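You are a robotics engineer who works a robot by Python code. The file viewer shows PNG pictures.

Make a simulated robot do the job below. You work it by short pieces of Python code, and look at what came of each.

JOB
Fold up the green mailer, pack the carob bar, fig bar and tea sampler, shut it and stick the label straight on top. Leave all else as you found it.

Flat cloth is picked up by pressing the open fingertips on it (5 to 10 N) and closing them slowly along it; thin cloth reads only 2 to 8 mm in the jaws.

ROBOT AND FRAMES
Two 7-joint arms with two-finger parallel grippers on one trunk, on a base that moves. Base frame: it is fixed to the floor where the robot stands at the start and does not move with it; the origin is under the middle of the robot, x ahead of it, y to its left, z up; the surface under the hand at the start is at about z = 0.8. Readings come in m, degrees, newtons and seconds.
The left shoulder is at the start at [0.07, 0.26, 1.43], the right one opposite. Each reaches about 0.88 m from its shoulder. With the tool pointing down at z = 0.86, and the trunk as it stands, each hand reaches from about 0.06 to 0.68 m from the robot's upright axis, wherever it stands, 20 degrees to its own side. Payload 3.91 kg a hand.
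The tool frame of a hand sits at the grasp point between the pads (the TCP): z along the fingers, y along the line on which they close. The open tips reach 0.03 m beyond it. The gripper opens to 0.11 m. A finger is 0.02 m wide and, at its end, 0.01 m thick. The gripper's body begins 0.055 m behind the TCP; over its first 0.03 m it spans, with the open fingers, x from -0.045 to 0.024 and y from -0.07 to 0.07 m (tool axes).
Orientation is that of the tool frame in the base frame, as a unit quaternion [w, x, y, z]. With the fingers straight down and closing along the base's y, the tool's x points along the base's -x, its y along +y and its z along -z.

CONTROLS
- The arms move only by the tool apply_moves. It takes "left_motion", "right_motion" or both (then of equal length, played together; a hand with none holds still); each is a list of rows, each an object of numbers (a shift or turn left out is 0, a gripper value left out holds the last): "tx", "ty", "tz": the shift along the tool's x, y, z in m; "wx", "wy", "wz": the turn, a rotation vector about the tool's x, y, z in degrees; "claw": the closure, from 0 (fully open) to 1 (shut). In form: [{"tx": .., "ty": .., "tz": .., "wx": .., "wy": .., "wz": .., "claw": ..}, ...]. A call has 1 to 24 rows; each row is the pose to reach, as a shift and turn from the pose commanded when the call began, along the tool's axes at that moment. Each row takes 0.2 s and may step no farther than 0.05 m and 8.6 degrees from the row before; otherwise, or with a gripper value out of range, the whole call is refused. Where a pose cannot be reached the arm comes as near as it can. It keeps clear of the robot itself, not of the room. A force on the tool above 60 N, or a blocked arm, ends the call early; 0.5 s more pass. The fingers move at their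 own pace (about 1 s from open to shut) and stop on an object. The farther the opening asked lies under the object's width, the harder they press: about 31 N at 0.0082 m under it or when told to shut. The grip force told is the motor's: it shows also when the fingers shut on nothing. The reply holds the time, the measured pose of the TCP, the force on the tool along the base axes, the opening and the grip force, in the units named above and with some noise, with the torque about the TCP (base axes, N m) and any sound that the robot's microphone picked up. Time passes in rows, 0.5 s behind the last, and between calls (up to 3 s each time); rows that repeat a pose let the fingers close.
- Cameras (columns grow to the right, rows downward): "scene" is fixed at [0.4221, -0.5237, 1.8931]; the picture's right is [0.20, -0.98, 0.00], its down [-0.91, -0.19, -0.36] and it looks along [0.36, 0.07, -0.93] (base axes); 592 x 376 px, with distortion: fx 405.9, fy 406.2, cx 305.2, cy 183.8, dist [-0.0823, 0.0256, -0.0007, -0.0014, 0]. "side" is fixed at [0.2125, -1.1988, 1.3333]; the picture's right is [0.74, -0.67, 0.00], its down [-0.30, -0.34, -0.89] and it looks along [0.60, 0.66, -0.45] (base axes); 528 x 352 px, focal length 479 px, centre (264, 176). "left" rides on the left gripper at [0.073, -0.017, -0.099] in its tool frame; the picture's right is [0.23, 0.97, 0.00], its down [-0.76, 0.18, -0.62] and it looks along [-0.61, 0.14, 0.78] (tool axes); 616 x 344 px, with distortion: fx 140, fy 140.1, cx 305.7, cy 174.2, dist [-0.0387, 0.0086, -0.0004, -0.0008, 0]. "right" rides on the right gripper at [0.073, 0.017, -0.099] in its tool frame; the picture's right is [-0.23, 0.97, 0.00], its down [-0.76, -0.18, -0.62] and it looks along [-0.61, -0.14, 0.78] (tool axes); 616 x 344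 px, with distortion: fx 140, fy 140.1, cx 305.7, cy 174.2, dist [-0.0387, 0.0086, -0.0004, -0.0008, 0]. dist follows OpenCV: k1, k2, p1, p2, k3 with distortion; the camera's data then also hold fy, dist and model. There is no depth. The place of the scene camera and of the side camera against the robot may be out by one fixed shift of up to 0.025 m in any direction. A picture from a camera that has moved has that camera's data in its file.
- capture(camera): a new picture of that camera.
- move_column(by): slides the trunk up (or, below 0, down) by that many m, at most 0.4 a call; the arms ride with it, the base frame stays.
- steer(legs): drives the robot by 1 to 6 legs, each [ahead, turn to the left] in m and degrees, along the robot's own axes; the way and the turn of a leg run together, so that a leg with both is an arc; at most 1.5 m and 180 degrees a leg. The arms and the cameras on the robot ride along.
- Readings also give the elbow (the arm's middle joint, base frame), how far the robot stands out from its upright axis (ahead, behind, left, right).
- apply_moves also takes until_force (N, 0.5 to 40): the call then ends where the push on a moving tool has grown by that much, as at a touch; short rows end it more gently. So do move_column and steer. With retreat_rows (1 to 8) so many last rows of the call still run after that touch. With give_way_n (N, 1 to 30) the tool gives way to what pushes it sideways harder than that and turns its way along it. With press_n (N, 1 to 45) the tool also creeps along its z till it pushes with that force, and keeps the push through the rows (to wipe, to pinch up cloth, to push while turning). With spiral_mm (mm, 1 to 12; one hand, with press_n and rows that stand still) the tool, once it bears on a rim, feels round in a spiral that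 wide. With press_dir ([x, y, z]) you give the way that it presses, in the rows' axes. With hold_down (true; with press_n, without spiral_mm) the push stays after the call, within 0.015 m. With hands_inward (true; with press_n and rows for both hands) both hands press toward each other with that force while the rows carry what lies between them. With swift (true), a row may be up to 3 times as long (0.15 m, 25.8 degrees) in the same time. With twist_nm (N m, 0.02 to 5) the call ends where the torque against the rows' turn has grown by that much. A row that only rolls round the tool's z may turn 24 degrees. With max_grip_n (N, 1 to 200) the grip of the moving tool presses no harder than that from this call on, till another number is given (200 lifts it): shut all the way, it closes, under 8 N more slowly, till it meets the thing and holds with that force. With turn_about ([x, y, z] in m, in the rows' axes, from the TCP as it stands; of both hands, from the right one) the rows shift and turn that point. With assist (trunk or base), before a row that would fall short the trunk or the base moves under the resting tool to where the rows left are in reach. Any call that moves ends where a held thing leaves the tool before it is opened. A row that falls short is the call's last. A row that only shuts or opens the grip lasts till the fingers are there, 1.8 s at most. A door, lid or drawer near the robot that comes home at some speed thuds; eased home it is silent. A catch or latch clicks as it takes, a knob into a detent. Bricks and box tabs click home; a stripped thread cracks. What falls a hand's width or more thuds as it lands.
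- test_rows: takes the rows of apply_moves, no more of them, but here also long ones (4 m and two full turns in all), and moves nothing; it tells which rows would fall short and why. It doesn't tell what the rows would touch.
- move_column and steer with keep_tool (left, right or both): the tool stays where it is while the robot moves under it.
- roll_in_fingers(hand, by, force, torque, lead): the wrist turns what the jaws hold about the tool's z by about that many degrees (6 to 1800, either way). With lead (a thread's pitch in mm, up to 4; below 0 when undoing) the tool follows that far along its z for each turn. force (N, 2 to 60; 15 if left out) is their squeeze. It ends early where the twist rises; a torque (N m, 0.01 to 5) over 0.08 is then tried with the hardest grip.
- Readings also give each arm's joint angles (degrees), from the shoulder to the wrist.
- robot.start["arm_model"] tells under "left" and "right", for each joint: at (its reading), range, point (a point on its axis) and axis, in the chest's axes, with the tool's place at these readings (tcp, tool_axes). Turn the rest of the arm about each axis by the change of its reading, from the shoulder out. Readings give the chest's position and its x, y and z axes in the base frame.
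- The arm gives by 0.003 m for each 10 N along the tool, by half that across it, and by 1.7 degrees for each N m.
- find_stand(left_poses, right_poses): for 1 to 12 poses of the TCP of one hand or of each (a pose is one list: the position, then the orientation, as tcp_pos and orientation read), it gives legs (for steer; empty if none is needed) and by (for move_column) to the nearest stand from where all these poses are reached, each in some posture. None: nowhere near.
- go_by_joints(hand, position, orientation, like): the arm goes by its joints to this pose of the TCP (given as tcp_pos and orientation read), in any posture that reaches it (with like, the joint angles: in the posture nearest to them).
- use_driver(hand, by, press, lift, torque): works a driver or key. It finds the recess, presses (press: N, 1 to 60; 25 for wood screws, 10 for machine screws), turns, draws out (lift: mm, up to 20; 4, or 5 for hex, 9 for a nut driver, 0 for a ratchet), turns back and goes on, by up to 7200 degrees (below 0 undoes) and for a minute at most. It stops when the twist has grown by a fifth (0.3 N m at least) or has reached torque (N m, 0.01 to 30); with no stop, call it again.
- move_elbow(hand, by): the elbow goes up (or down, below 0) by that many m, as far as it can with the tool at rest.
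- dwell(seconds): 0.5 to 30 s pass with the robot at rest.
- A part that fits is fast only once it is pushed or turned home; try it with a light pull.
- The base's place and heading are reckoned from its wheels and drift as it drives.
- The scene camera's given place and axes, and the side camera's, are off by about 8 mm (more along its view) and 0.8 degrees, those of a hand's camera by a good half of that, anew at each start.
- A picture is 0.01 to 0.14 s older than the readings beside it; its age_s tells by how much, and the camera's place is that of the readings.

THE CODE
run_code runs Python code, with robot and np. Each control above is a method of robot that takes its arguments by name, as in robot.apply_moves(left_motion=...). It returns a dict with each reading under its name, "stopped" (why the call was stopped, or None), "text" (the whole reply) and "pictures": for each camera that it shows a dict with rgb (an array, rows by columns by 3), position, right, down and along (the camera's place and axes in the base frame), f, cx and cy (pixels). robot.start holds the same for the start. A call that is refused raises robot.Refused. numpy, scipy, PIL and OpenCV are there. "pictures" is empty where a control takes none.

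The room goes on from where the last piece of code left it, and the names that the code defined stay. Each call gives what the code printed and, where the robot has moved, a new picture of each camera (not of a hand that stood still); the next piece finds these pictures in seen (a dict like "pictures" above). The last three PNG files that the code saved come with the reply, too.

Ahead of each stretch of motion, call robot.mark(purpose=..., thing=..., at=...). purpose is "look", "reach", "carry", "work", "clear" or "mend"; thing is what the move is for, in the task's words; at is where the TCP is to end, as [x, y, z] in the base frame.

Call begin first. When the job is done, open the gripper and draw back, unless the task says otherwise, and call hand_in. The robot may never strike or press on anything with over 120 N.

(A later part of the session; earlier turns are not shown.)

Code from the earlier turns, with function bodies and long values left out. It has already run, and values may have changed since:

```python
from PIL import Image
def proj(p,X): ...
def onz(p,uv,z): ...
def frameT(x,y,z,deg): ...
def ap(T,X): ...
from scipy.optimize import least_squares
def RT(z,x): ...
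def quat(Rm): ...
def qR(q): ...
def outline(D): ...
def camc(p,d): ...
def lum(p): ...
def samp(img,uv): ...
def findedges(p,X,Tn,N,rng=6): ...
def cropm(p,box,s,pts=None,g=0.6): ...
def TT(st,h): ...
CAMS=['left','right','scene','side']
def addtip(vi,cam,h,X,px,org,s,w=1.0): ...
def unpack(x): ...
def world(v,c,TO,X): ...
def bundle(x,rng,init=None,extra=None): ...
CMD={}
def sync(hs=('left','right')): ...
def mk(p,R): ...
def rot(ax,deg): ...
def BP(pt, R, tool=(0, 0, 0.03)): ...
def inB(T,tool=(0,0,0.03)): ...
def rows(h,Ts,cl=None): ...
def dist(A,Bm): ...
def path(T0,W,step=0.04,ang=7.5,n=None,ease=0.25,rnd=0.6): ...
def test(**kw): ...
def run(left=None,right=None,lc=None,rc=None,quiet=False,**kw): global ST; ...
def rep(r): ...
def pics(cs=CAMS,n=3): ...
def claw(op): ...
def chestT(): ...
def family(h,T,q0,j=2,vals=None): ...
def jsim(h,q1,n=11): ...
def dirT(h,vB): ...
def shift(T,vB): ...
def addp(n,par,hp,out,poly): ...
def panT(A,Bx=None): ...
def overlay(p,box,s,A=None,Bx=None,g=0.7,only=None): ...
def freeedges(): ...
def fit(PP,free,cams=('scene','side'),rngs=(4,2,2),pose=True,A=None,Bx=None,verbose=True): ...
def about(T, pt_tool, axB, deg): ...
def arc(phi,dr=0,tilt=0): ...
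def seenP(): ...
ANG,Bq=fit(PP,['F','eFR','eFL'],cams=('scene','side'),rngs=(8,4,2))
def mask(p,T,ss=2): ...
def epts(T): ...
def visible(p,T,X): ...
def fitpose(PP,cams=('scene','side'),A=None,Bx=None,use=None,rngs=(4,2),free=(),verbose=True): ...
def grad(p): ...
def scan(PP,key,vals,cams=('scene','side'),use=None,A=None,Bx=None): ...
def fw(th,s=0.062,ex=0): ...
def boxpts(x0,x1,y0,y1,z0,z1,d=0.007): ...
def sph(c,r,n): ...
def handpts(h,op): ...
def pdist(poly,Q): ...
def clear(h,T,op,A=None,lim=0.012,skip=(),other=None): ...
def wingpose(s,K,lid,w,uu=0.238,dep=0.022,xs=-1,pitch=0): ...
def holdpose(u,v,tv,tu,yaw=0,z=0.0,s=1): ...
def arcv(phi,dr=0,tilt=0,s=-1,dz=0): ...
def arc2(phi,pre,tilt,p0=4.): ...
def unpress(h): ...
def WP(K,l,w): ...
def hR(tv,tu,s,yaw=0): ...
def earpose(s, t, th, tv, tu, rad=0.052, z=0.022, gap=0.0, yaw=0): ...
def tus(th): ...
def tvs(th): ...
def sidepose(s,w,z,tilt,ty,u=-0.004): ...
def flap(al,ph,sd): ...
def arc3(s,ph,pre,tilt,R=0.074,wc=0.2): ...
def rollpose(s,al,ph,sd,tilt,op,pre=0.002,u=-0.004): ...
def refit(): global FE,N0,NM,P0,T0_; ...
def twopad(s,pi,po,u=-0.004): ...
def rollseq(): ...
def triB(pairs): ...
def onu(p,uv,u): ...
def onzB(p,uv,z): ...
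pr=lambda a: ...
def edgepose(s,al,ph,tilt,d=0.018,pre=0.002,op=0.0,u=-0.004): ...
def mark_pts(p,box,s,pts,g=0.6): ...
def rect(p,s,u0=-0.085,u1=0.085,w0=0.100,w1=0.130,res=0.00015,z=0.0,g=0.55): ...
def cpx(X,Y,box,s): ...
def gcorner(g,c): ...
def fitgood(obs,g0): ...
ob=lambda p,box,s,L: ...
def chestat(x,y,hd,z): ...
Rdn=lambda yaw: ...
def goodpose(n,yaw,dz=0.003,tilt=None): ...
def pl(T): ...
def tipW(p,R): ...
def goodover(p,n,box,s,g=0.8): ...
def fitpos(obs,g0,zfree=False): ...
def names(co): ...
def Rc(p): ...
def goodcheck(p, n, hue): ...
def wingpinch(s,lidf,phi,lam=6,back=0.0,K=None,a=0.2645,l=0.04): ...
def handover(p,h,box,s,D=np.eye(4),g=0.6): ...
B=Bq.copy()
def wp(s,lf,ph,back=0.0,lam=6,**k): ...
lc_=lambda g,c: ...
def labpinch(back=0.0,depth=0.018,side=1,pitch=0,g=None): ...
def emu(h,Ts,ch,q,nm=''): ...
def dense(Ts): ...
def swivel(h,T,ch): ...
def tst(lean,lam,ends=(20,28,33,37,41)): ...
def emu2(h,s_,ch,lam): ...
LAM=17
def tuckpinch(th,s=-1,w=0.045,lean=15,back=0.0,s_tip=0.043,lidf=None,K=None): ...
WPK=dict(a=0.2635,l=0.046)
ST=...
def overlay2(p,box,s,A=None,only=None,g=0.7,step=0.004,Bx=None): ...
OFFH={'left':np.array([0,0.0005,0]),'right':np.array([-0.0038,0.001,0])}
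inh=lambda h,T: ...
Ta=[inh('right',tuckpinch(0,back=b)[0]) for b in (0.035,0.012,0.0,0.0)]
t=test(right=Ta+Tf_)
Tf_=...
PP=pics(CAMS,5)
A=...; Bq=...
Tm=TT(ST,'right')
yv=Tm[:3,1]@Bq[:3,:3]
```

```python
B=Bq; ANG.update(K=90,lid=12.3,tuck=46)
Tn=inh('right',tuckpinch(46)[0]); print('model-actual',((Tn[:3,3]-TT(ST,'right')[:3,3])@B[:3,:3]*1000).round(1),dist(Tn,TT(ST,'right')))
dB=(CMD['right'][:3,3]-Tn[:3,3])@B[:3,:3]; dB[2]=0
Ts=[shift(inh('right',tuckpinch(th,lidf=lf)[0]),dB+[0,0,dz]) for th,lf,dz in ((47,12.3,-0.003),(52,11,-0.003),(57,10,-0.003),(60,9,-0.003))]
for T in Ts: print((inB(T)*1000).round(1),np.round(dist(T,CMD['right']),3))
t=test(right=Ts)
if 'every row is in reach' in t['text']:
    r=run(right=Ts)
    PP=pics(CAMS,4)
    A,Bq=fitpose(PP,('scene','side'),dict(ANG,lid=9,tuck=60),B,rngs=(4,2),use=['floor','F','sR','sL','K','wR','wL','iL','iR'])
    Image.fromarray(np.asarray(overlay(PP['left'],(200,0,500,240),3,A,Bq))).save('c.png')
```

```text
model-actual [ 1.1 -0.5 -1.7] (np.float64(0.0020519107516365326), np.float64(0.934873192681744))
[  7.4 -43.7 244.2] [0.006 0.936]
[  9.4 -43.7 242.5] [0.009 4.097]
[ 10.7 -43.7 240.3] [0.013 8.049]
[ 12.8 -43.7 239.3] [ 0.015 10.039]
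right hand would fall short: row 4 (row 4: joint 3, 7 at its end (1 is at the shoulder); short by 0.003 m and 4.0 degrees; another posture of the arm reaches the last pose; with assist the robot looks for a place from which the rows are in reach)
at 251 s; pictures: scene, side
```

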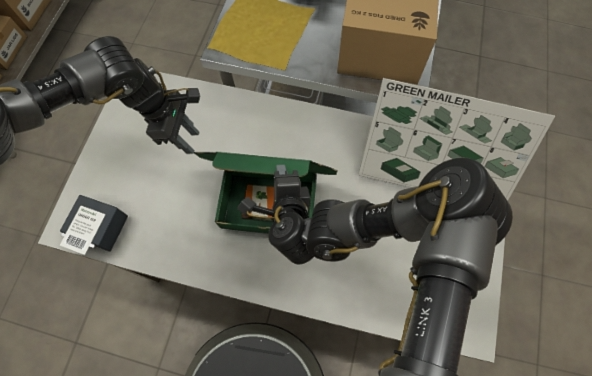

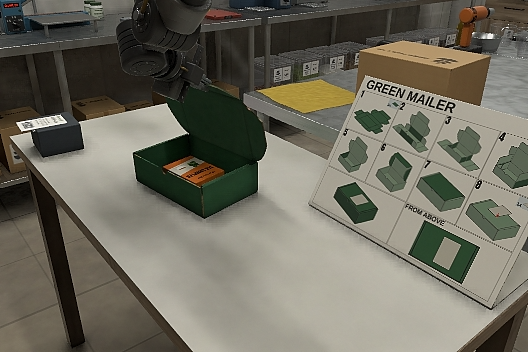

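```python
Ts=[shift(inh('right',tuckpinch(th,lidf=lf)[0]),dB+[0,0,dz]) for th,lf,dz in ((47,12.3,-0.0035),(51,10.5,-0.0035),(55,8.5,-0.0035),(57,7,-0.0035))]
t=test(right=Ts)
if 'every row is in reach' in t['text']:
    r=run(right=Ts)
    PP=pics(CAMS,4)
    A,Bq=fitpose(PP,('scene','side'),dict(ANG,lid=7,tuck=57),B,rngs=(4,2),use=['floor','F','sR','sL','K','wR','wL','iL','iR'])
    Image.fromarray(np.asarray(overlay(PP['left'],(200,0,500,240),3,A,Bq))).save('c.png')
```

```text
every row is in reach
t 252.5 stopped: None ["right joints allow a turn about the tool's z of: [360.0, -10.0]"]
  left tipB [ 63.8 171.6 225.5] F_B [ 0.1 -0.6 -0.6] Tq [-0.05, 0.02, 0.01] op 0.0401 g 0.0 err [-0.1  0.7 -0.3] 0.1 q [  90   18 -114   61  -57   25 -128]
  right tipB [ 18.1 -42.8 244.9] F_B [-1.1  0.8  4.3] Tq [-0.09, -0.02, 0.06] op 0.0019 g 31.0 err [-1.6  0.8  1.9] 0.3 q [  86   13 -147  108   34  -67 -160]
('scene', 'side') shift [ 0.01 -0.28  0.44] {} med 0.81 mean -0.38 [26, 49]
at 253 s; pictures: scene, right, side, c.png
```

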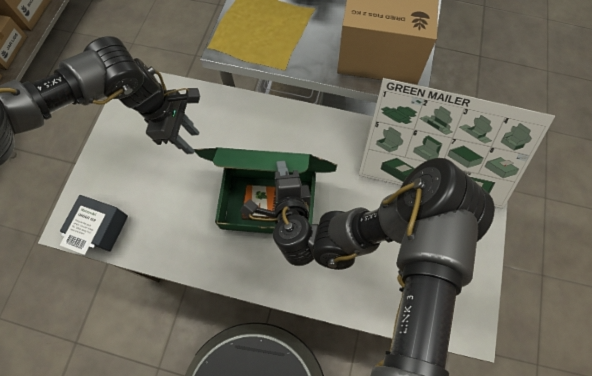

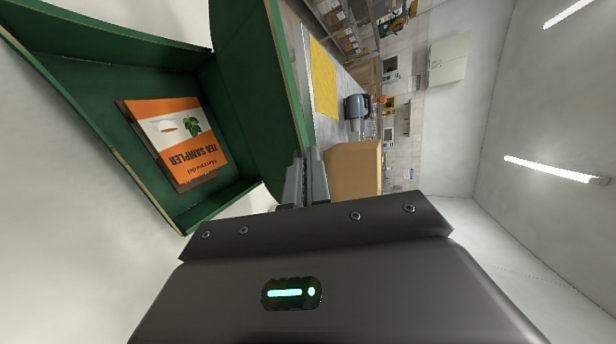

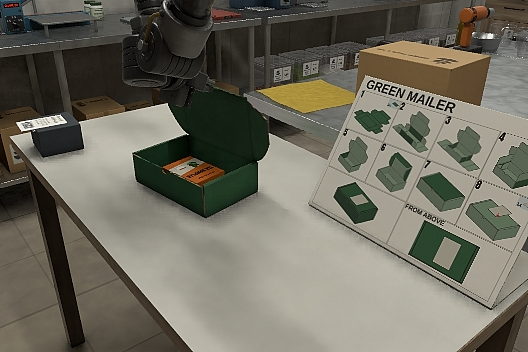

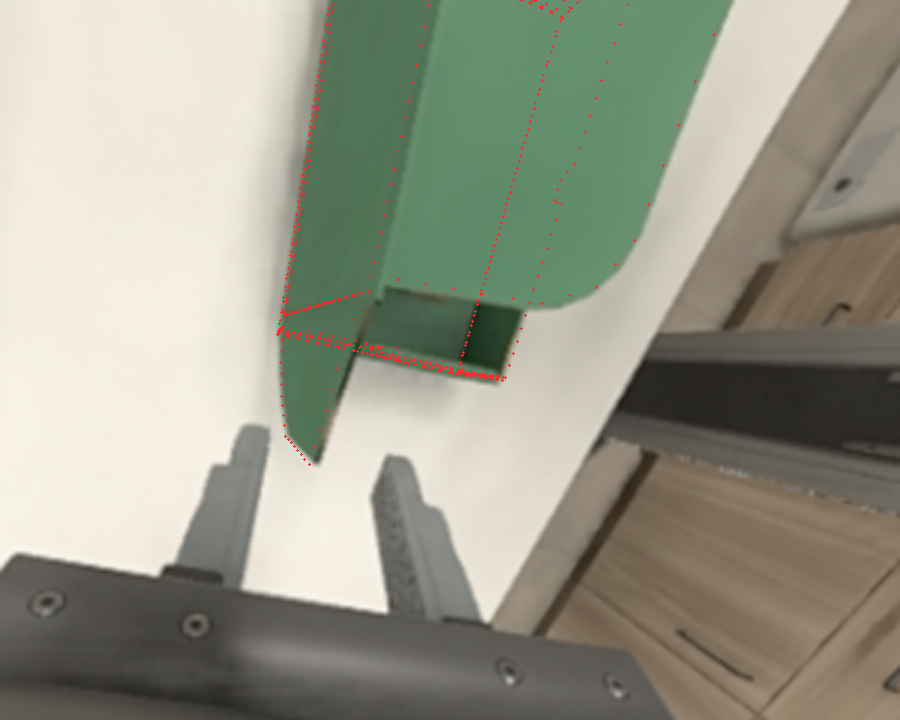

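```python
B=Bq
def wp(s,lf,ph,back=0.0,lam=None,K=90,**k):
    kk=dict(WPK); kk.update(k)
    T,A=wingpinch(s,lf,ph,lam=LAM if lam is None else lam,back=back,K=K,**kk); return inh('left' if s>0 else 'right',T),A
Ts=[shift(inh('right',tuckpinch(th,lidf=lf,back=bk)[0]),dB) for th,lf,bk in ((51,7,0),(45,6,0.004),(39,5,0.022))]
ANG.update(lid=4.5,tuck=37)
TRh=wp(-1,4.5,12.5,0.045)[0]
P=Ts+path(Ts[-1],[shift(inh('right',tuckpinch(32,lidf=4.5,back=0.055,w=0.075)[0]),dB),shift(wp(-1,14,10,0.09)[0],[0,0.012,0.01]),TRh],step=0.04,ease=0.15)
oR=[0.012,0.03]+[0.04]*(len(P)-2)
TLh=wp(1,4.5,0,0.045)[0]; PL=path(CMD['left'],[TLh],n=len(P))
for a,b,o in zip(PL,P,oR): print((inB(b)*1000).round(0),clear('right',b,o,other=('left',a,0.04),lim=0.012),clear('left',a,0.04))
sq=[(4.5,None,0),(4.5,35,0),(6,60,0),(9,80,0),(14,93,0),(24,94,0),(34,94,0),(42,94,0),(48,94,0)]
t=test(left=PL+[wp(1,lf,ph or 0,bk)[0] for lf,ph,bk in sq],right=P+[wp(-1,lf,ph or 12.5,bk)[0] for lf,ph,bk in sq]); print(len(P))
```

```text
[ 22. -44. 250.] [('f+', 'tuck', 3)] []
[ 25. -45. 257.] [('f+', 'tuck', 0)] []
[ 19. -49. 274.] [] []
[ 13. -70. 291.] [] []
[ 10. -96. 300.] [] []
[  12. -120.  292.] [] []
[  14. -144.  282.] [] []
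[  19. -164.  270.] [] []
[  36. -170.  247.] [] []
[  52. -169.  226.] [] []
right hand would fall short: row 19 (row 19: joint 3 at its end (1 is at the shoulder); short by 0.015 m and 6.0 degrees; another posture of the arm reaches the last pose; with assist the robot looks for a place from which the rows are in reach)
10
at 253 s; pictures: scene, side
```

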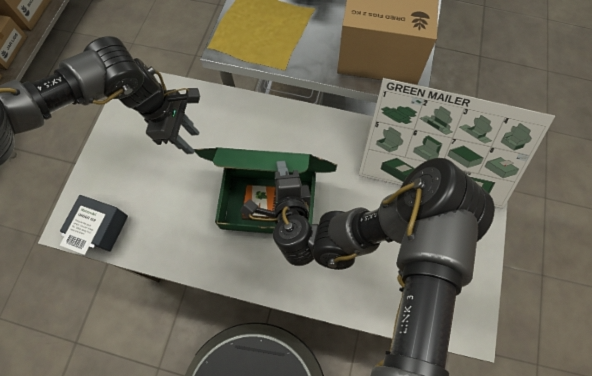

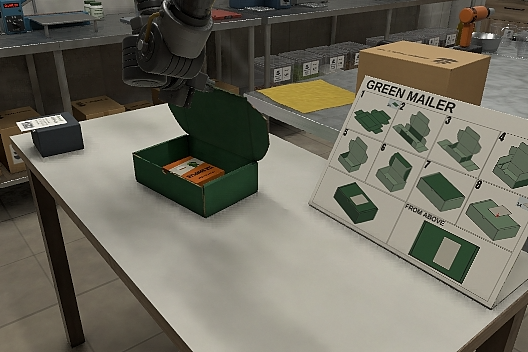

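```python
robot.mark(purpose='clear',thing='tuck flap of the lid',at=[float(x) for x in Ts[-1][:3,3]])
r=run(right=P[:2],rc=[claw(0.02),claw(0.04)],quiet=True); print(r['right_opening'])
if r['right_opening']>0.02:
    robot.mark(purpose='reach',thing='wings of the lid',at=[float(x) for x in wp(-1,4.5,12.5)[0][:3,3]])
    r=run(left=path(CMD['left'],[TLh],n=len(P)-2),right=P[2:],rc=claw(0.04))
    PP=pics(CAMS,4)
    A,Bq=fitpose(PP,('scene','side'),ANG,B,rngs=(4,2),free=('tuck',),use=['floor','F','sR','sL','K','wR','wL','iL','iR','tuck'])
    Image.fromarray(overlay2(PP['right'],(160,0,370,205),5,only=['tuck','wR','lid','iR'])).save('a.png')
    Image.fromarray(overlay2(PP['left'],(260,0,470,205),5,only=['tuck','wL','lid','iL'])).save('b.png')
```

```text
0.04
t 256.4 stopped: None ["left joints allow a turn about the tool's z of: [70.0, -310.0]", "right joints allow a turn about the tool's z of: [310.0, -70.0]"]
  left tipB [ 68.7 172.9 225.6] F_B [-0.4 -0.1 -0.8] Tq [-0.01, 0.01, 0.04] op 0.0401 g 0.0 err [ 0.1  0.6 -0.9] 0.3 q [  90   23 -112   73  -52   12 -123]
  right tipB [  50.6 -169.2  226.1] F_B [ 0.4  0.8 -0.1] Tq [-0.03, 0.03, 0.0] op 0.0403 g 0.1 err [-1.5  0.4  0.6] 0.4 q [  87   26 -106   73  -55    9 -123]
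('scene', 'side') shift [2.07 2.43 0.48] {'tuck': (37.0, 0)} med 0.91 mean -0.32 [48, 60]
at 256 s; pictures: scene, right, left, side, a.png, b.png
```

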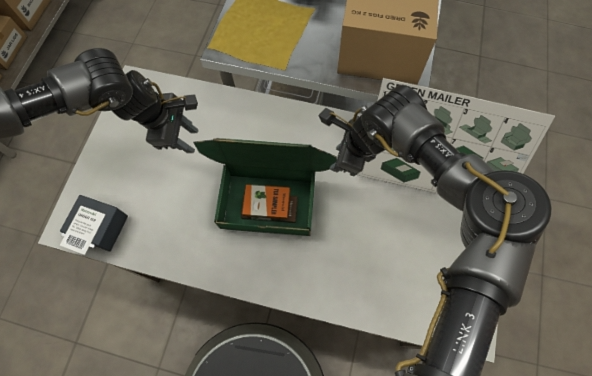

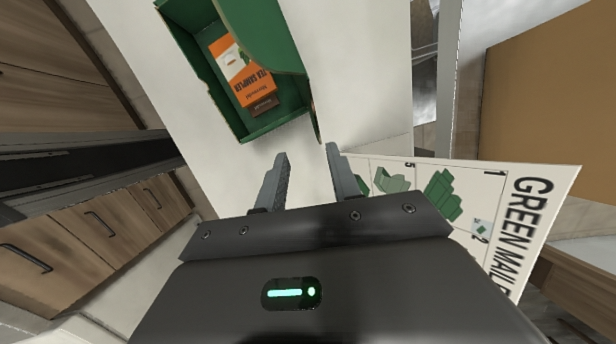

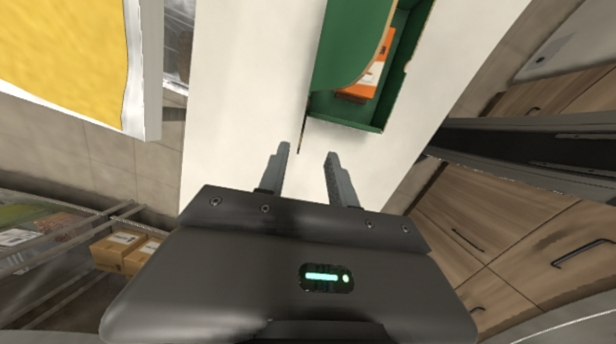

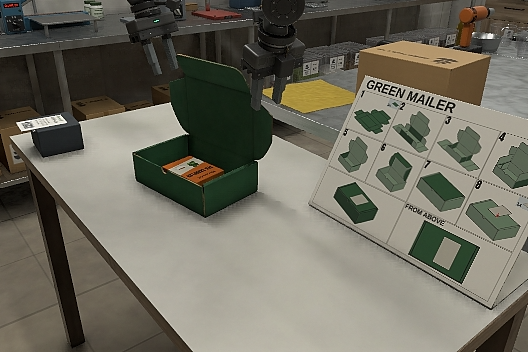

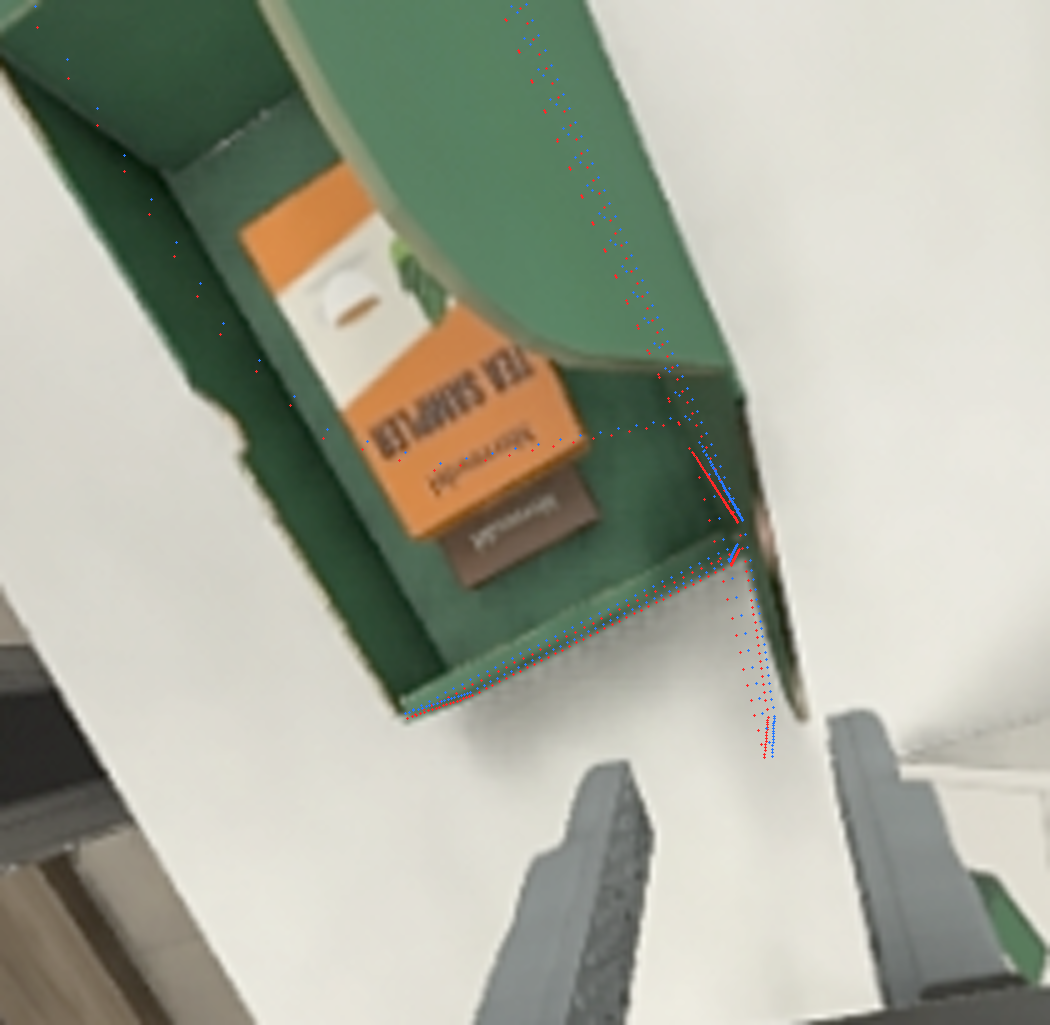

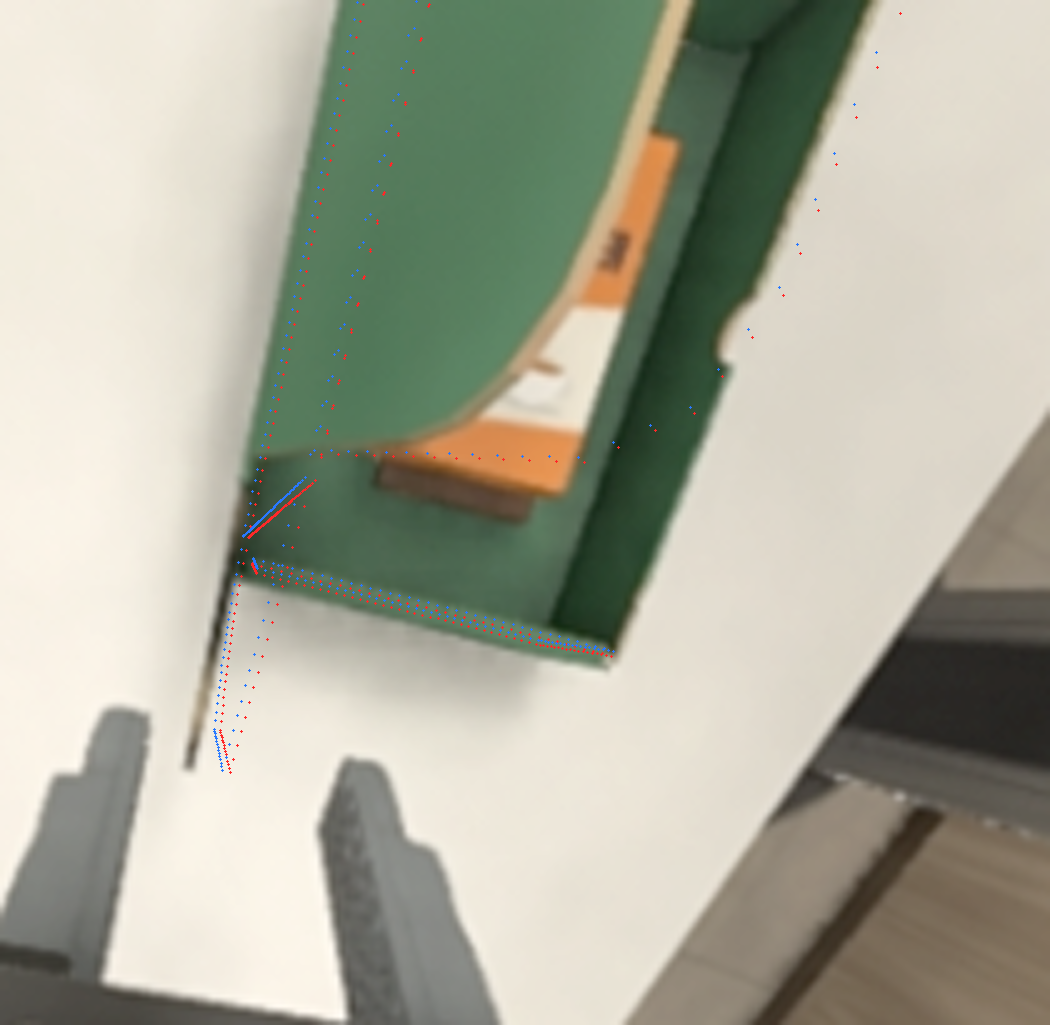

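```python
A0=dict(ANG,lid=0,K=89,tuck=30)
A1,Bq=fitpose(PP,('scene','side'),A0,B,rngs=(4,3,2),free=('lid','tuck','wR','wL','K'))
print((np.linalg.inv(B)@Bq)[:3,3]*1000,np.degrees(np.arctan2(Bq[1,0],Bq[0,0])))
obs={'right':[('wR',(0.2784,-0.1768,-.001),cpx(803,720,(160,0),5)),('wR',(0.3015,-0.1125,-.001),cpx(745,398,(160,0),5)),('tuck',(0.3075,-0.108,-.001),cpx(727,369,(160,0),5)),('floor',(-0.078,-0.1235,0.076),cpx(405,718,(160,0),5))],
 'left':[('wL',(0.2784,0.1768,-.001),cpx(189,769,(260,0),5)),('wL',(0.3015,0.1125,-.001),cpx(246,482,(260,0),5)),('tuck',(0.3075,0.108,-.001),cpx(253,458,(260,0),5)),('floor',(-0.078,0.1235,0.076),cpx(608,669,(260,0),5)),('floor',(0.078,0.1235,0.076),cpx(236,578,(260,0),5))]}
T=panT(A1,Bq)
for h,L in obs.items():
    for n,pt,uv in L:
        X=ap(T[n],np.array(pt)); Y=onz(PP[h],np.array([uv]),X[2])[0]
        print(h,n,(ap(np.linalg.inv(Bq),X)*1000).round(1),'seen-model',((Y-X)@Bq[:3,:3]*1000).round(1))
Image.fromarray(overlay2(PP['right'],(160,0,370,205),5,A1,only=['tuck','wR','lid','iR'],Bx=Bq)).save('a.png')
Image.fromarray(overlay2(PP['left'],(260,0,470,205),5,A1,only=['tuck','wL','lid','iL'],Bx=Bq)).save('b.png')
Image.fromarray(np.asarray(overlay(PP['side'],(120,40,290,225),6,A1,Bq))).save('c.png')
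```

```text
('scene', 'side') shift [1.67 2.76 0.77] {'lid': (1.3, 0), 'tuck': (30.0, 0), 'wR': (12.5, 0), 'wL': (0.9, 1), 'K': (86.9, 6)} med 0.95 mean -0.28 [56, 69]
[1.6691 2.7576 0.    ] 7.289937249236535
right wR [  74.4 -175.5  199. ] seen-model [-10.3   1.4   0. ]
right wR [  89.  -112.7  221.7] seen-model [-11.7   0.6   0. ]
right tuck [  89.1 -108.   228.2] seen-model [-13.6  -0.2   0. ]
right floor [ -78.  -123.5   76. ] seen-model [-2.1  0.8  0. ]
left wL [ 87.3 176.8 198.6] seen-model [-6.3 -2.3  0. ]
left wL [ 89.  112.5 221.7] seen-model [-8.9 -1.5  0. ]
left tuck [ 89.1 108.  228.2] seen-model [-9.5 -0.2  0. ]
left floor [-78.  123.5  76. ] seen-model [1.8 1.4 0. ]
left floor [ 78.  123.5  76. ] seen-model [3.  0.6 0. ]
at 256 s; pictures: a.png, b.png, c.png
```

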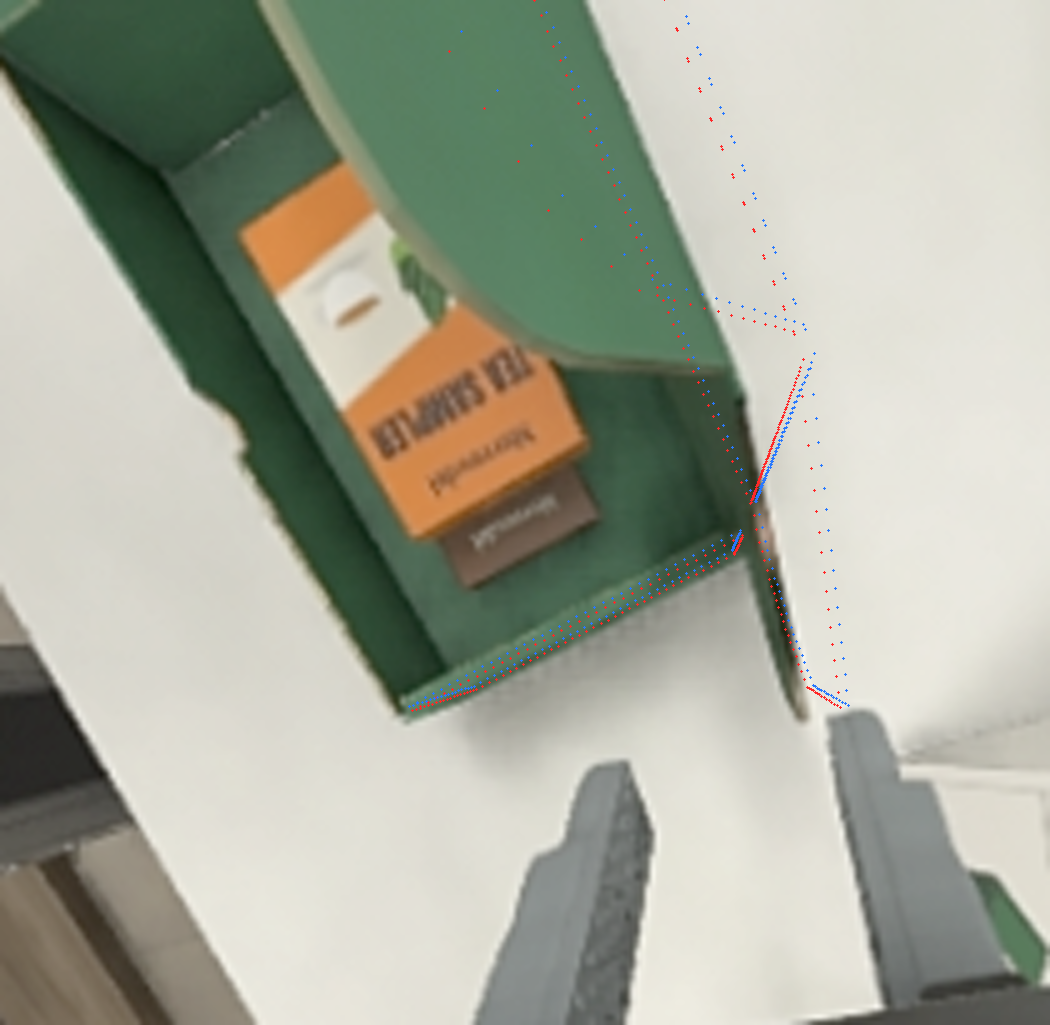

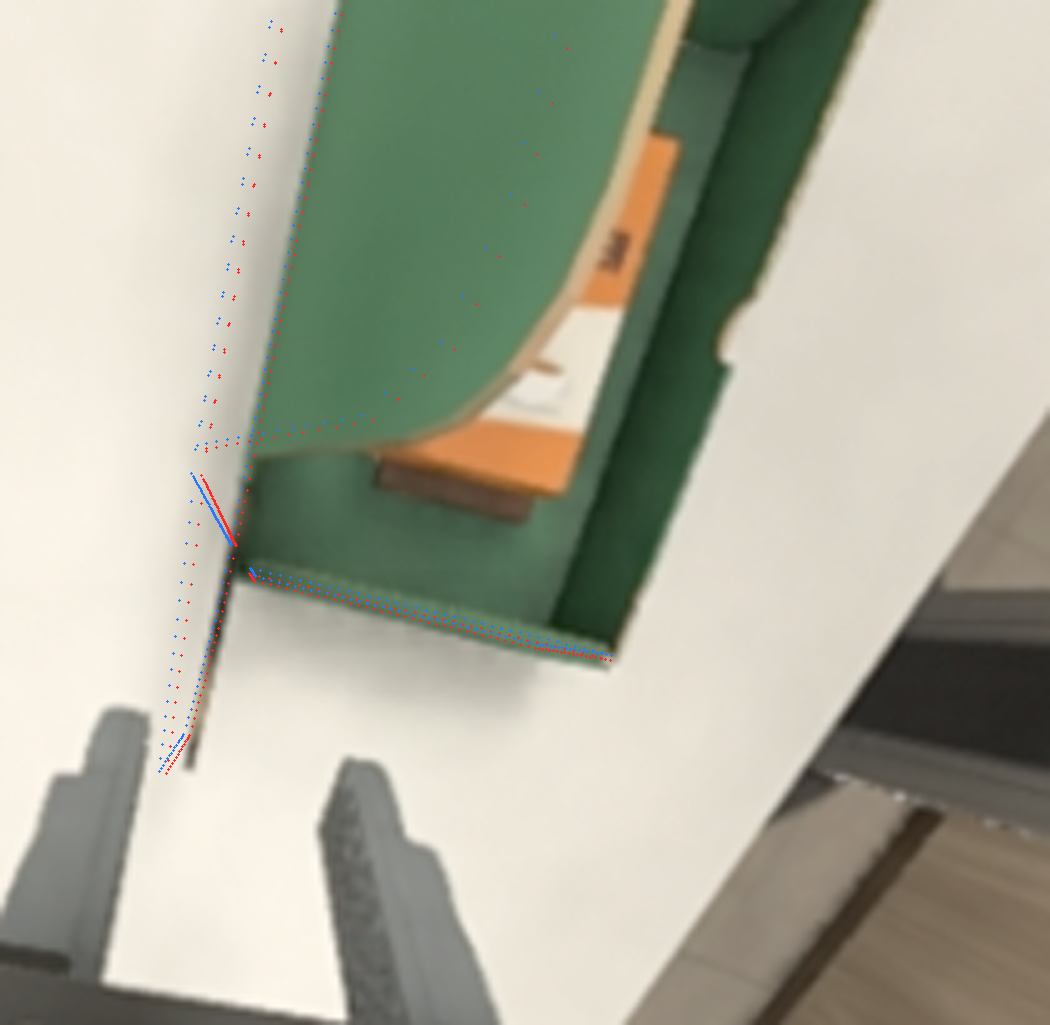

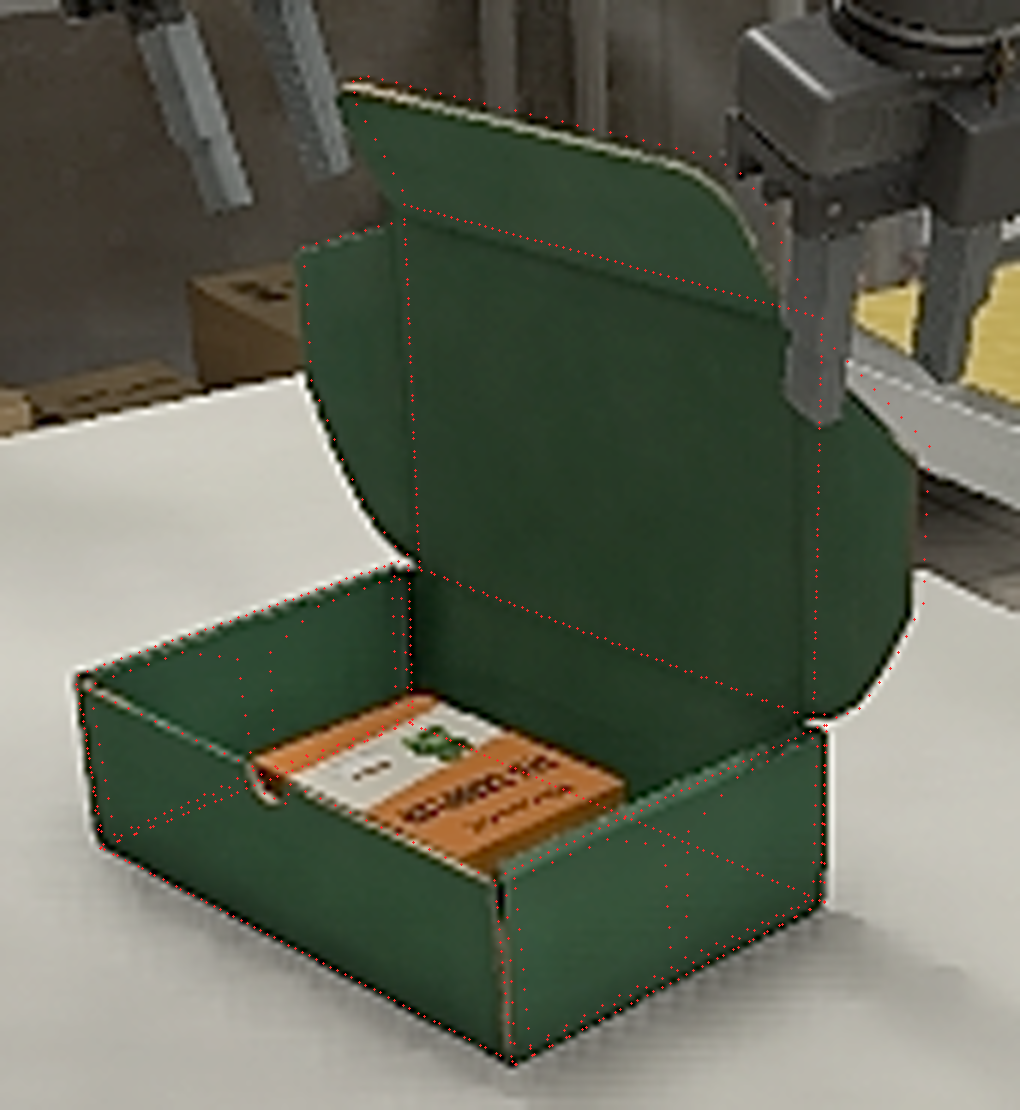

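```python
def mdl(z): return dict(ANG,K=89.5,lid=z[3],wL=z[4],wR=z[5],tuck=30), Bq@frameT(z[0]/1000,z[1]/1000,0,z[2])
def res(z):
    A,Bx=mdl(z); T=panT(A,Bx); R=[]
    for h,L in obs.items():
        off=np.array([z[6],z[7],0])/1000*(1 if h=='left' else -1)
        for n,pt,uv in L: R+=list(proj(PP[h],(ap(T[n],np.array(pt))+Bx[:3,:3]@off)[None])[0]-uv)
    return np.r_[R,z[6]/1.5,z[7]/1.5,z[2]/0.5]
s=least_squares(res,[0,0,0,1,0,12,0,0]); print(s.x.round(2),s.fun.round(1))
A,B=mdl(s.x); ANG.update(A)
OFFH={'left':np.array([s.x[6],s.x[7],0])/1000,'right':-np.array([s.x[6],s.x[7],0])/1000}
ANG['tuck']=scan(PP,'tuck',np.arange(15,50,0.5),('left','right'),['tuck'],ANG)
Image.fromarray(overlay2(PP['right'],(160,0,370,205),5,only=['tuck','wR','lid','iR'])).save('a.png')
Image.fromarray(overlay2(PP['left'],(260,0,470,205),5,only=['tuck','wL','lid','iL'])).save('b.png')
print(ANG,B[:3,3],np.degrees(np.arctan2(B[1,0],B[0,0])))
```

```text
[ 0.56  0.23 -0.36  1.89 -0.13 11.38  1.   -0.55] [ 0.3  1.  -0.6  0.7  0.5 -1.1  0.2 -0.4 -0.3  1.1  0.1  0.8  0.1 -0.7 -0.  -0.7  0.5 -0.7  0.7 -0.4 -0.7]
tuck {'left': (40.0, 1.9), 'right': (32.5, 1.4)} all 37.5
{'F': 87.5, 'K': 89.5, 'lid': np.float64(1.885790415372159), 'tuck': 37.5, 'eFL': 88, 'eKL': 92, 'sL': 90, 'iL': 180, 'wL': np.float64(-0.1255176676205704), 'eFR': 88, 'eKR': 88, 'sR': 90, 'iR': 180, 'wR': np.float64(11.38145642840091)} [ 0.7522 -0.3575  0.8015] 6.931317086885165
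at 256 s; pictures: a.png, b.png
```

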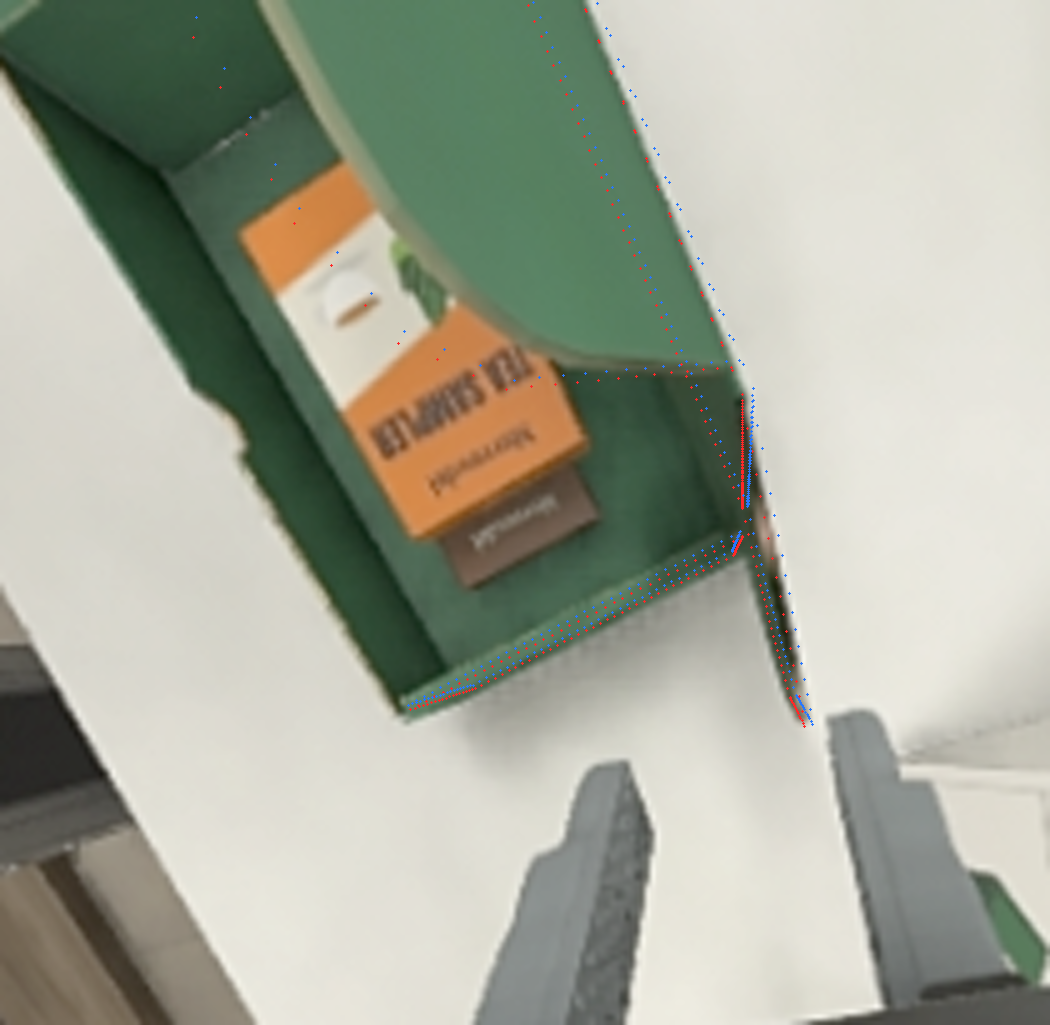

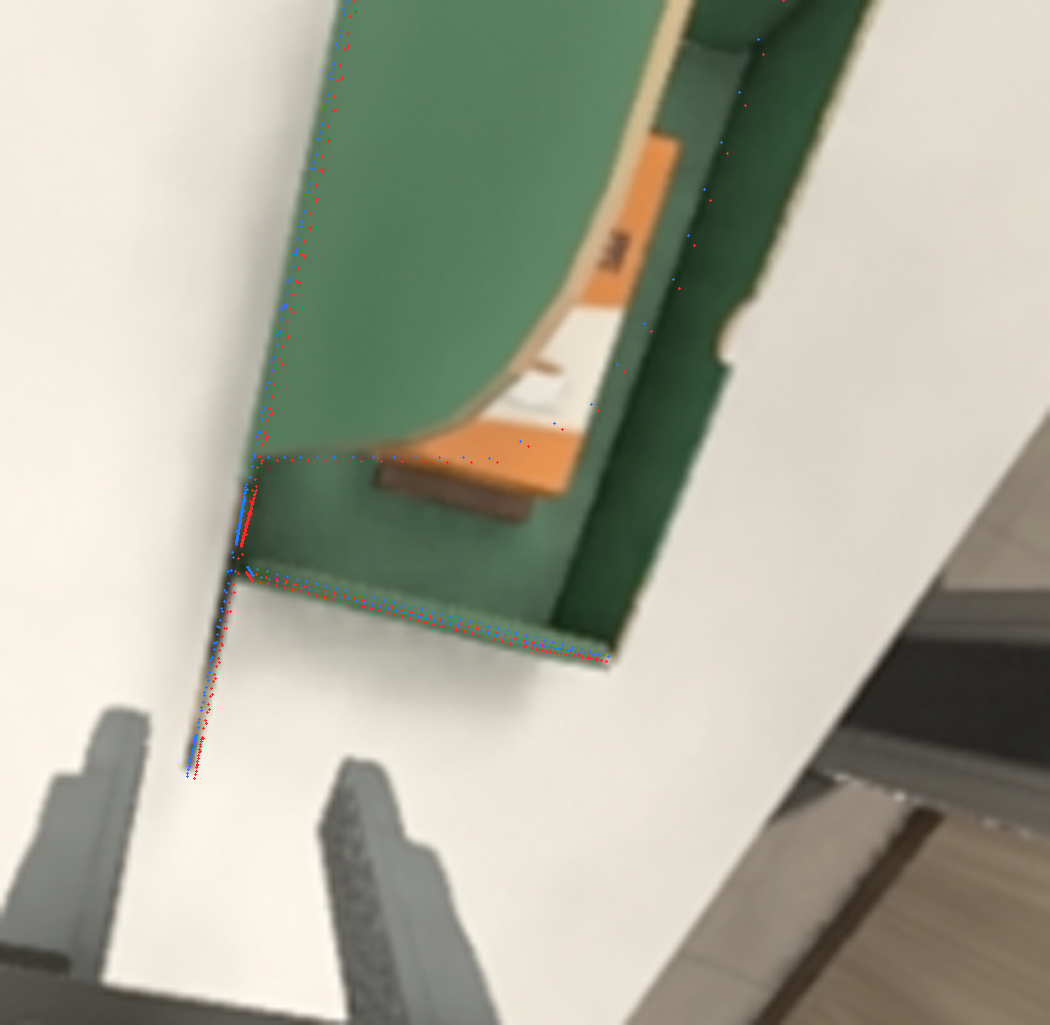

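```python
ANG['tuck']=32.5; LAM=14
w0={1:ANG['wL'],-1:ANG['wR']}; l0=ANG['lid']
App={s:[wp(s,l0,w0[s],b,K=89.5)[0] for b in (0.036,0.014,0,0)] for s in (1,-1)}
fr=[0.04,0.115,0.2,0.287,0.374,0.461,0.548,0.635,0.722,0.807,0.885,0.945,0.985,1.0]; lf=[l0]*9+[3,5.5,10,15,18]
Fold={s:[shift(wp(s,l,w0[s]+(94-w0[s])*f,K=min(90,89.5+f))[0],[0,0,-0.001]) for f,l in zip(fr,lf)] for s in (1,-1)}
Low={s:[shift(wp(s,l,94)[0],[0,0,-0.001]) for l in (22,29,36,41,44)] for s in (1,-1)}
for i,(f,l) in enumerate(zip(fr,lf)):
    A=dict(ANG,lid=l,wL=94*f,wR=w0[-1]+(94-w0[-1])*f)
    print(i,round(dist(Fold[1][i],(Fold[1][i-1] if i else App[1][-1]))[1],1),clear('left',Fold[1][i],0.002,A,skip=('wL',),other=('right',Fold[-1][i],0.002),lim=0.012),clear('right',Fold[-1][i],0.002,A,skip=('wR',),lim=0.012))
print([ (round(dist(App[s][0],CMD[h])[0],3),round(dist(App[s][0],CMD[h])[1],1)) for s,h in ((1,'left'),(-1,'right'))])
t=test(left=App[1]+Fold[1]+Low[1],right=App[-1]+Fold[-1]+Low[-1])
```

```text
0 3.8 [] []
1 7.1 [] []
2 8.0 [] []
3 8.2 [] []
4 8.2 [] []
5 8.2 [] []
6 8.2 [] []
7 8.2 [] []
8 8.2 [] []
9 8.1 [] []
10 7.8 [] []
11 7.2 [] []
12 6.3 [('body', 'tuck', 9)] [('body', 'tuck', 11)]
13 3.3 [('body', 'tuck', 8)] [('body', 'tuck', 9)]
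[(np.float64(0.015), np.float64(4.3)), (np.float64(0.022), np.float64(5.0))]
every row is in reach
at 256 s; pictures: scene, side
```

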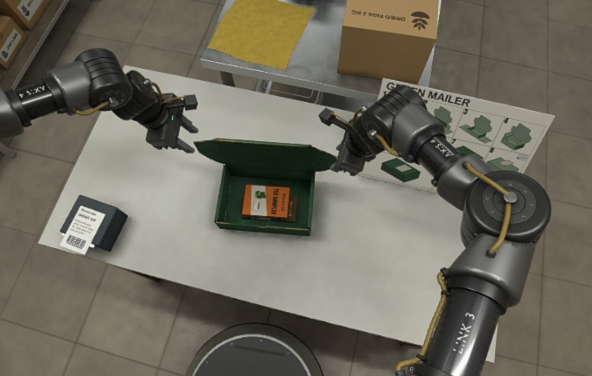

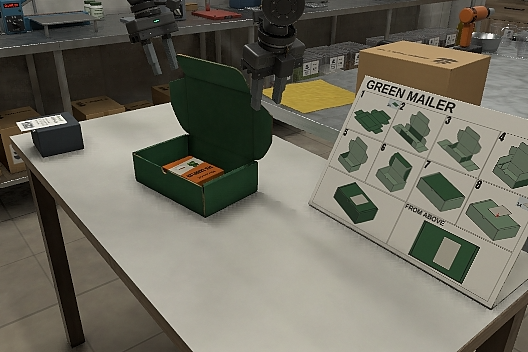

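```python
robot.mark(purpose='reach',thing='wings of the lid',at=[float(x) for x in App[1][-1][:3,3]])
cl=[claw(0.036),claw(0.026),claw(0.018),1]
r=run(left=App[1],right=App[-1],lc=cl,rc=cl,max_grip_n=200)
if 0.0005<r['right_opening']<0.004 and 0.0005<r['left_opening']<0.004:
    robot.mark(purpose='work',thing='wings of the lid',at=[float(x) for x in Low[1][-1][:3,3]])
    r=run(left=Fold[1],right=Fold[-1])
    PP=pics(CAMS,3); A=dict(ANG,lid=18,K=90,wL=94,wR=94)
    Image.fromarray(np.asarray(overlay(PP['side'],(120,40,290,225),6,A))).save('a.png')
    Image.fromarray(np.hstack([overlay2(PP['left'],(240,30,380,200),5,A,only=['wL','iL','sL']),overlay2(PP['right'],(240,30,380,200),5,A,only=['wR','iR','sR'])])).save('b.png')
```

```text
t 258.7 stopped: None ["left joints allow a turn about the tool's z of: [70.0, -330.0]", "right joints allow a turn about the tool's z of: [330.0, -70.0]"]
  left tipB [ 79.9 158.9 184.9] F_B [-0.9  1.6 -0.4] Tq [-0.02, 0.07, -0.02] op 0.0018 g 31.1 err [0.3 0.8 1. ] 0.4 q [  86   15 -115   58  -53   18 -127]
  right tipB [  68.9 -159.2  184.6] F_B [ 0.6 -1.2 -0.2] Tq [0.04, -0.01, -0.02] op 0.002 g 31.3 err [ 0.5 -1.9  1. ] 0.3 q [  84   15 -112   54  -56   17 -128]
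t 262.0 stopped: None ["left joints allow a turn about the tool's z of: [190.0, -190.0]", "right joints allow a turn about the tool's z of: [360.0, -170.0]"]
  left tipB [  3.3 109.4 163.7] F_B [ 0.9 -1.6  0.6] Tq [0.04, 0.0, -0.17] op 0.0018 g 31.2 err [ 0.6 -0.3  0.4] 0.3 q [  72   13 -100   92  -72  -49   -6]
  right tipB [  -0.3 -109.5  164.5] F_B [-0.3  1.5  0.2] Tq [-0.09, 0.2, 0.17] op 0.002 g 30.7 err [-1.1  0.1  1.2] 0.3 q [ 71  21 -97  95 -62 -48 -26]
at 262 s; pictures: scene, right, left, side, a.png, b.png
```

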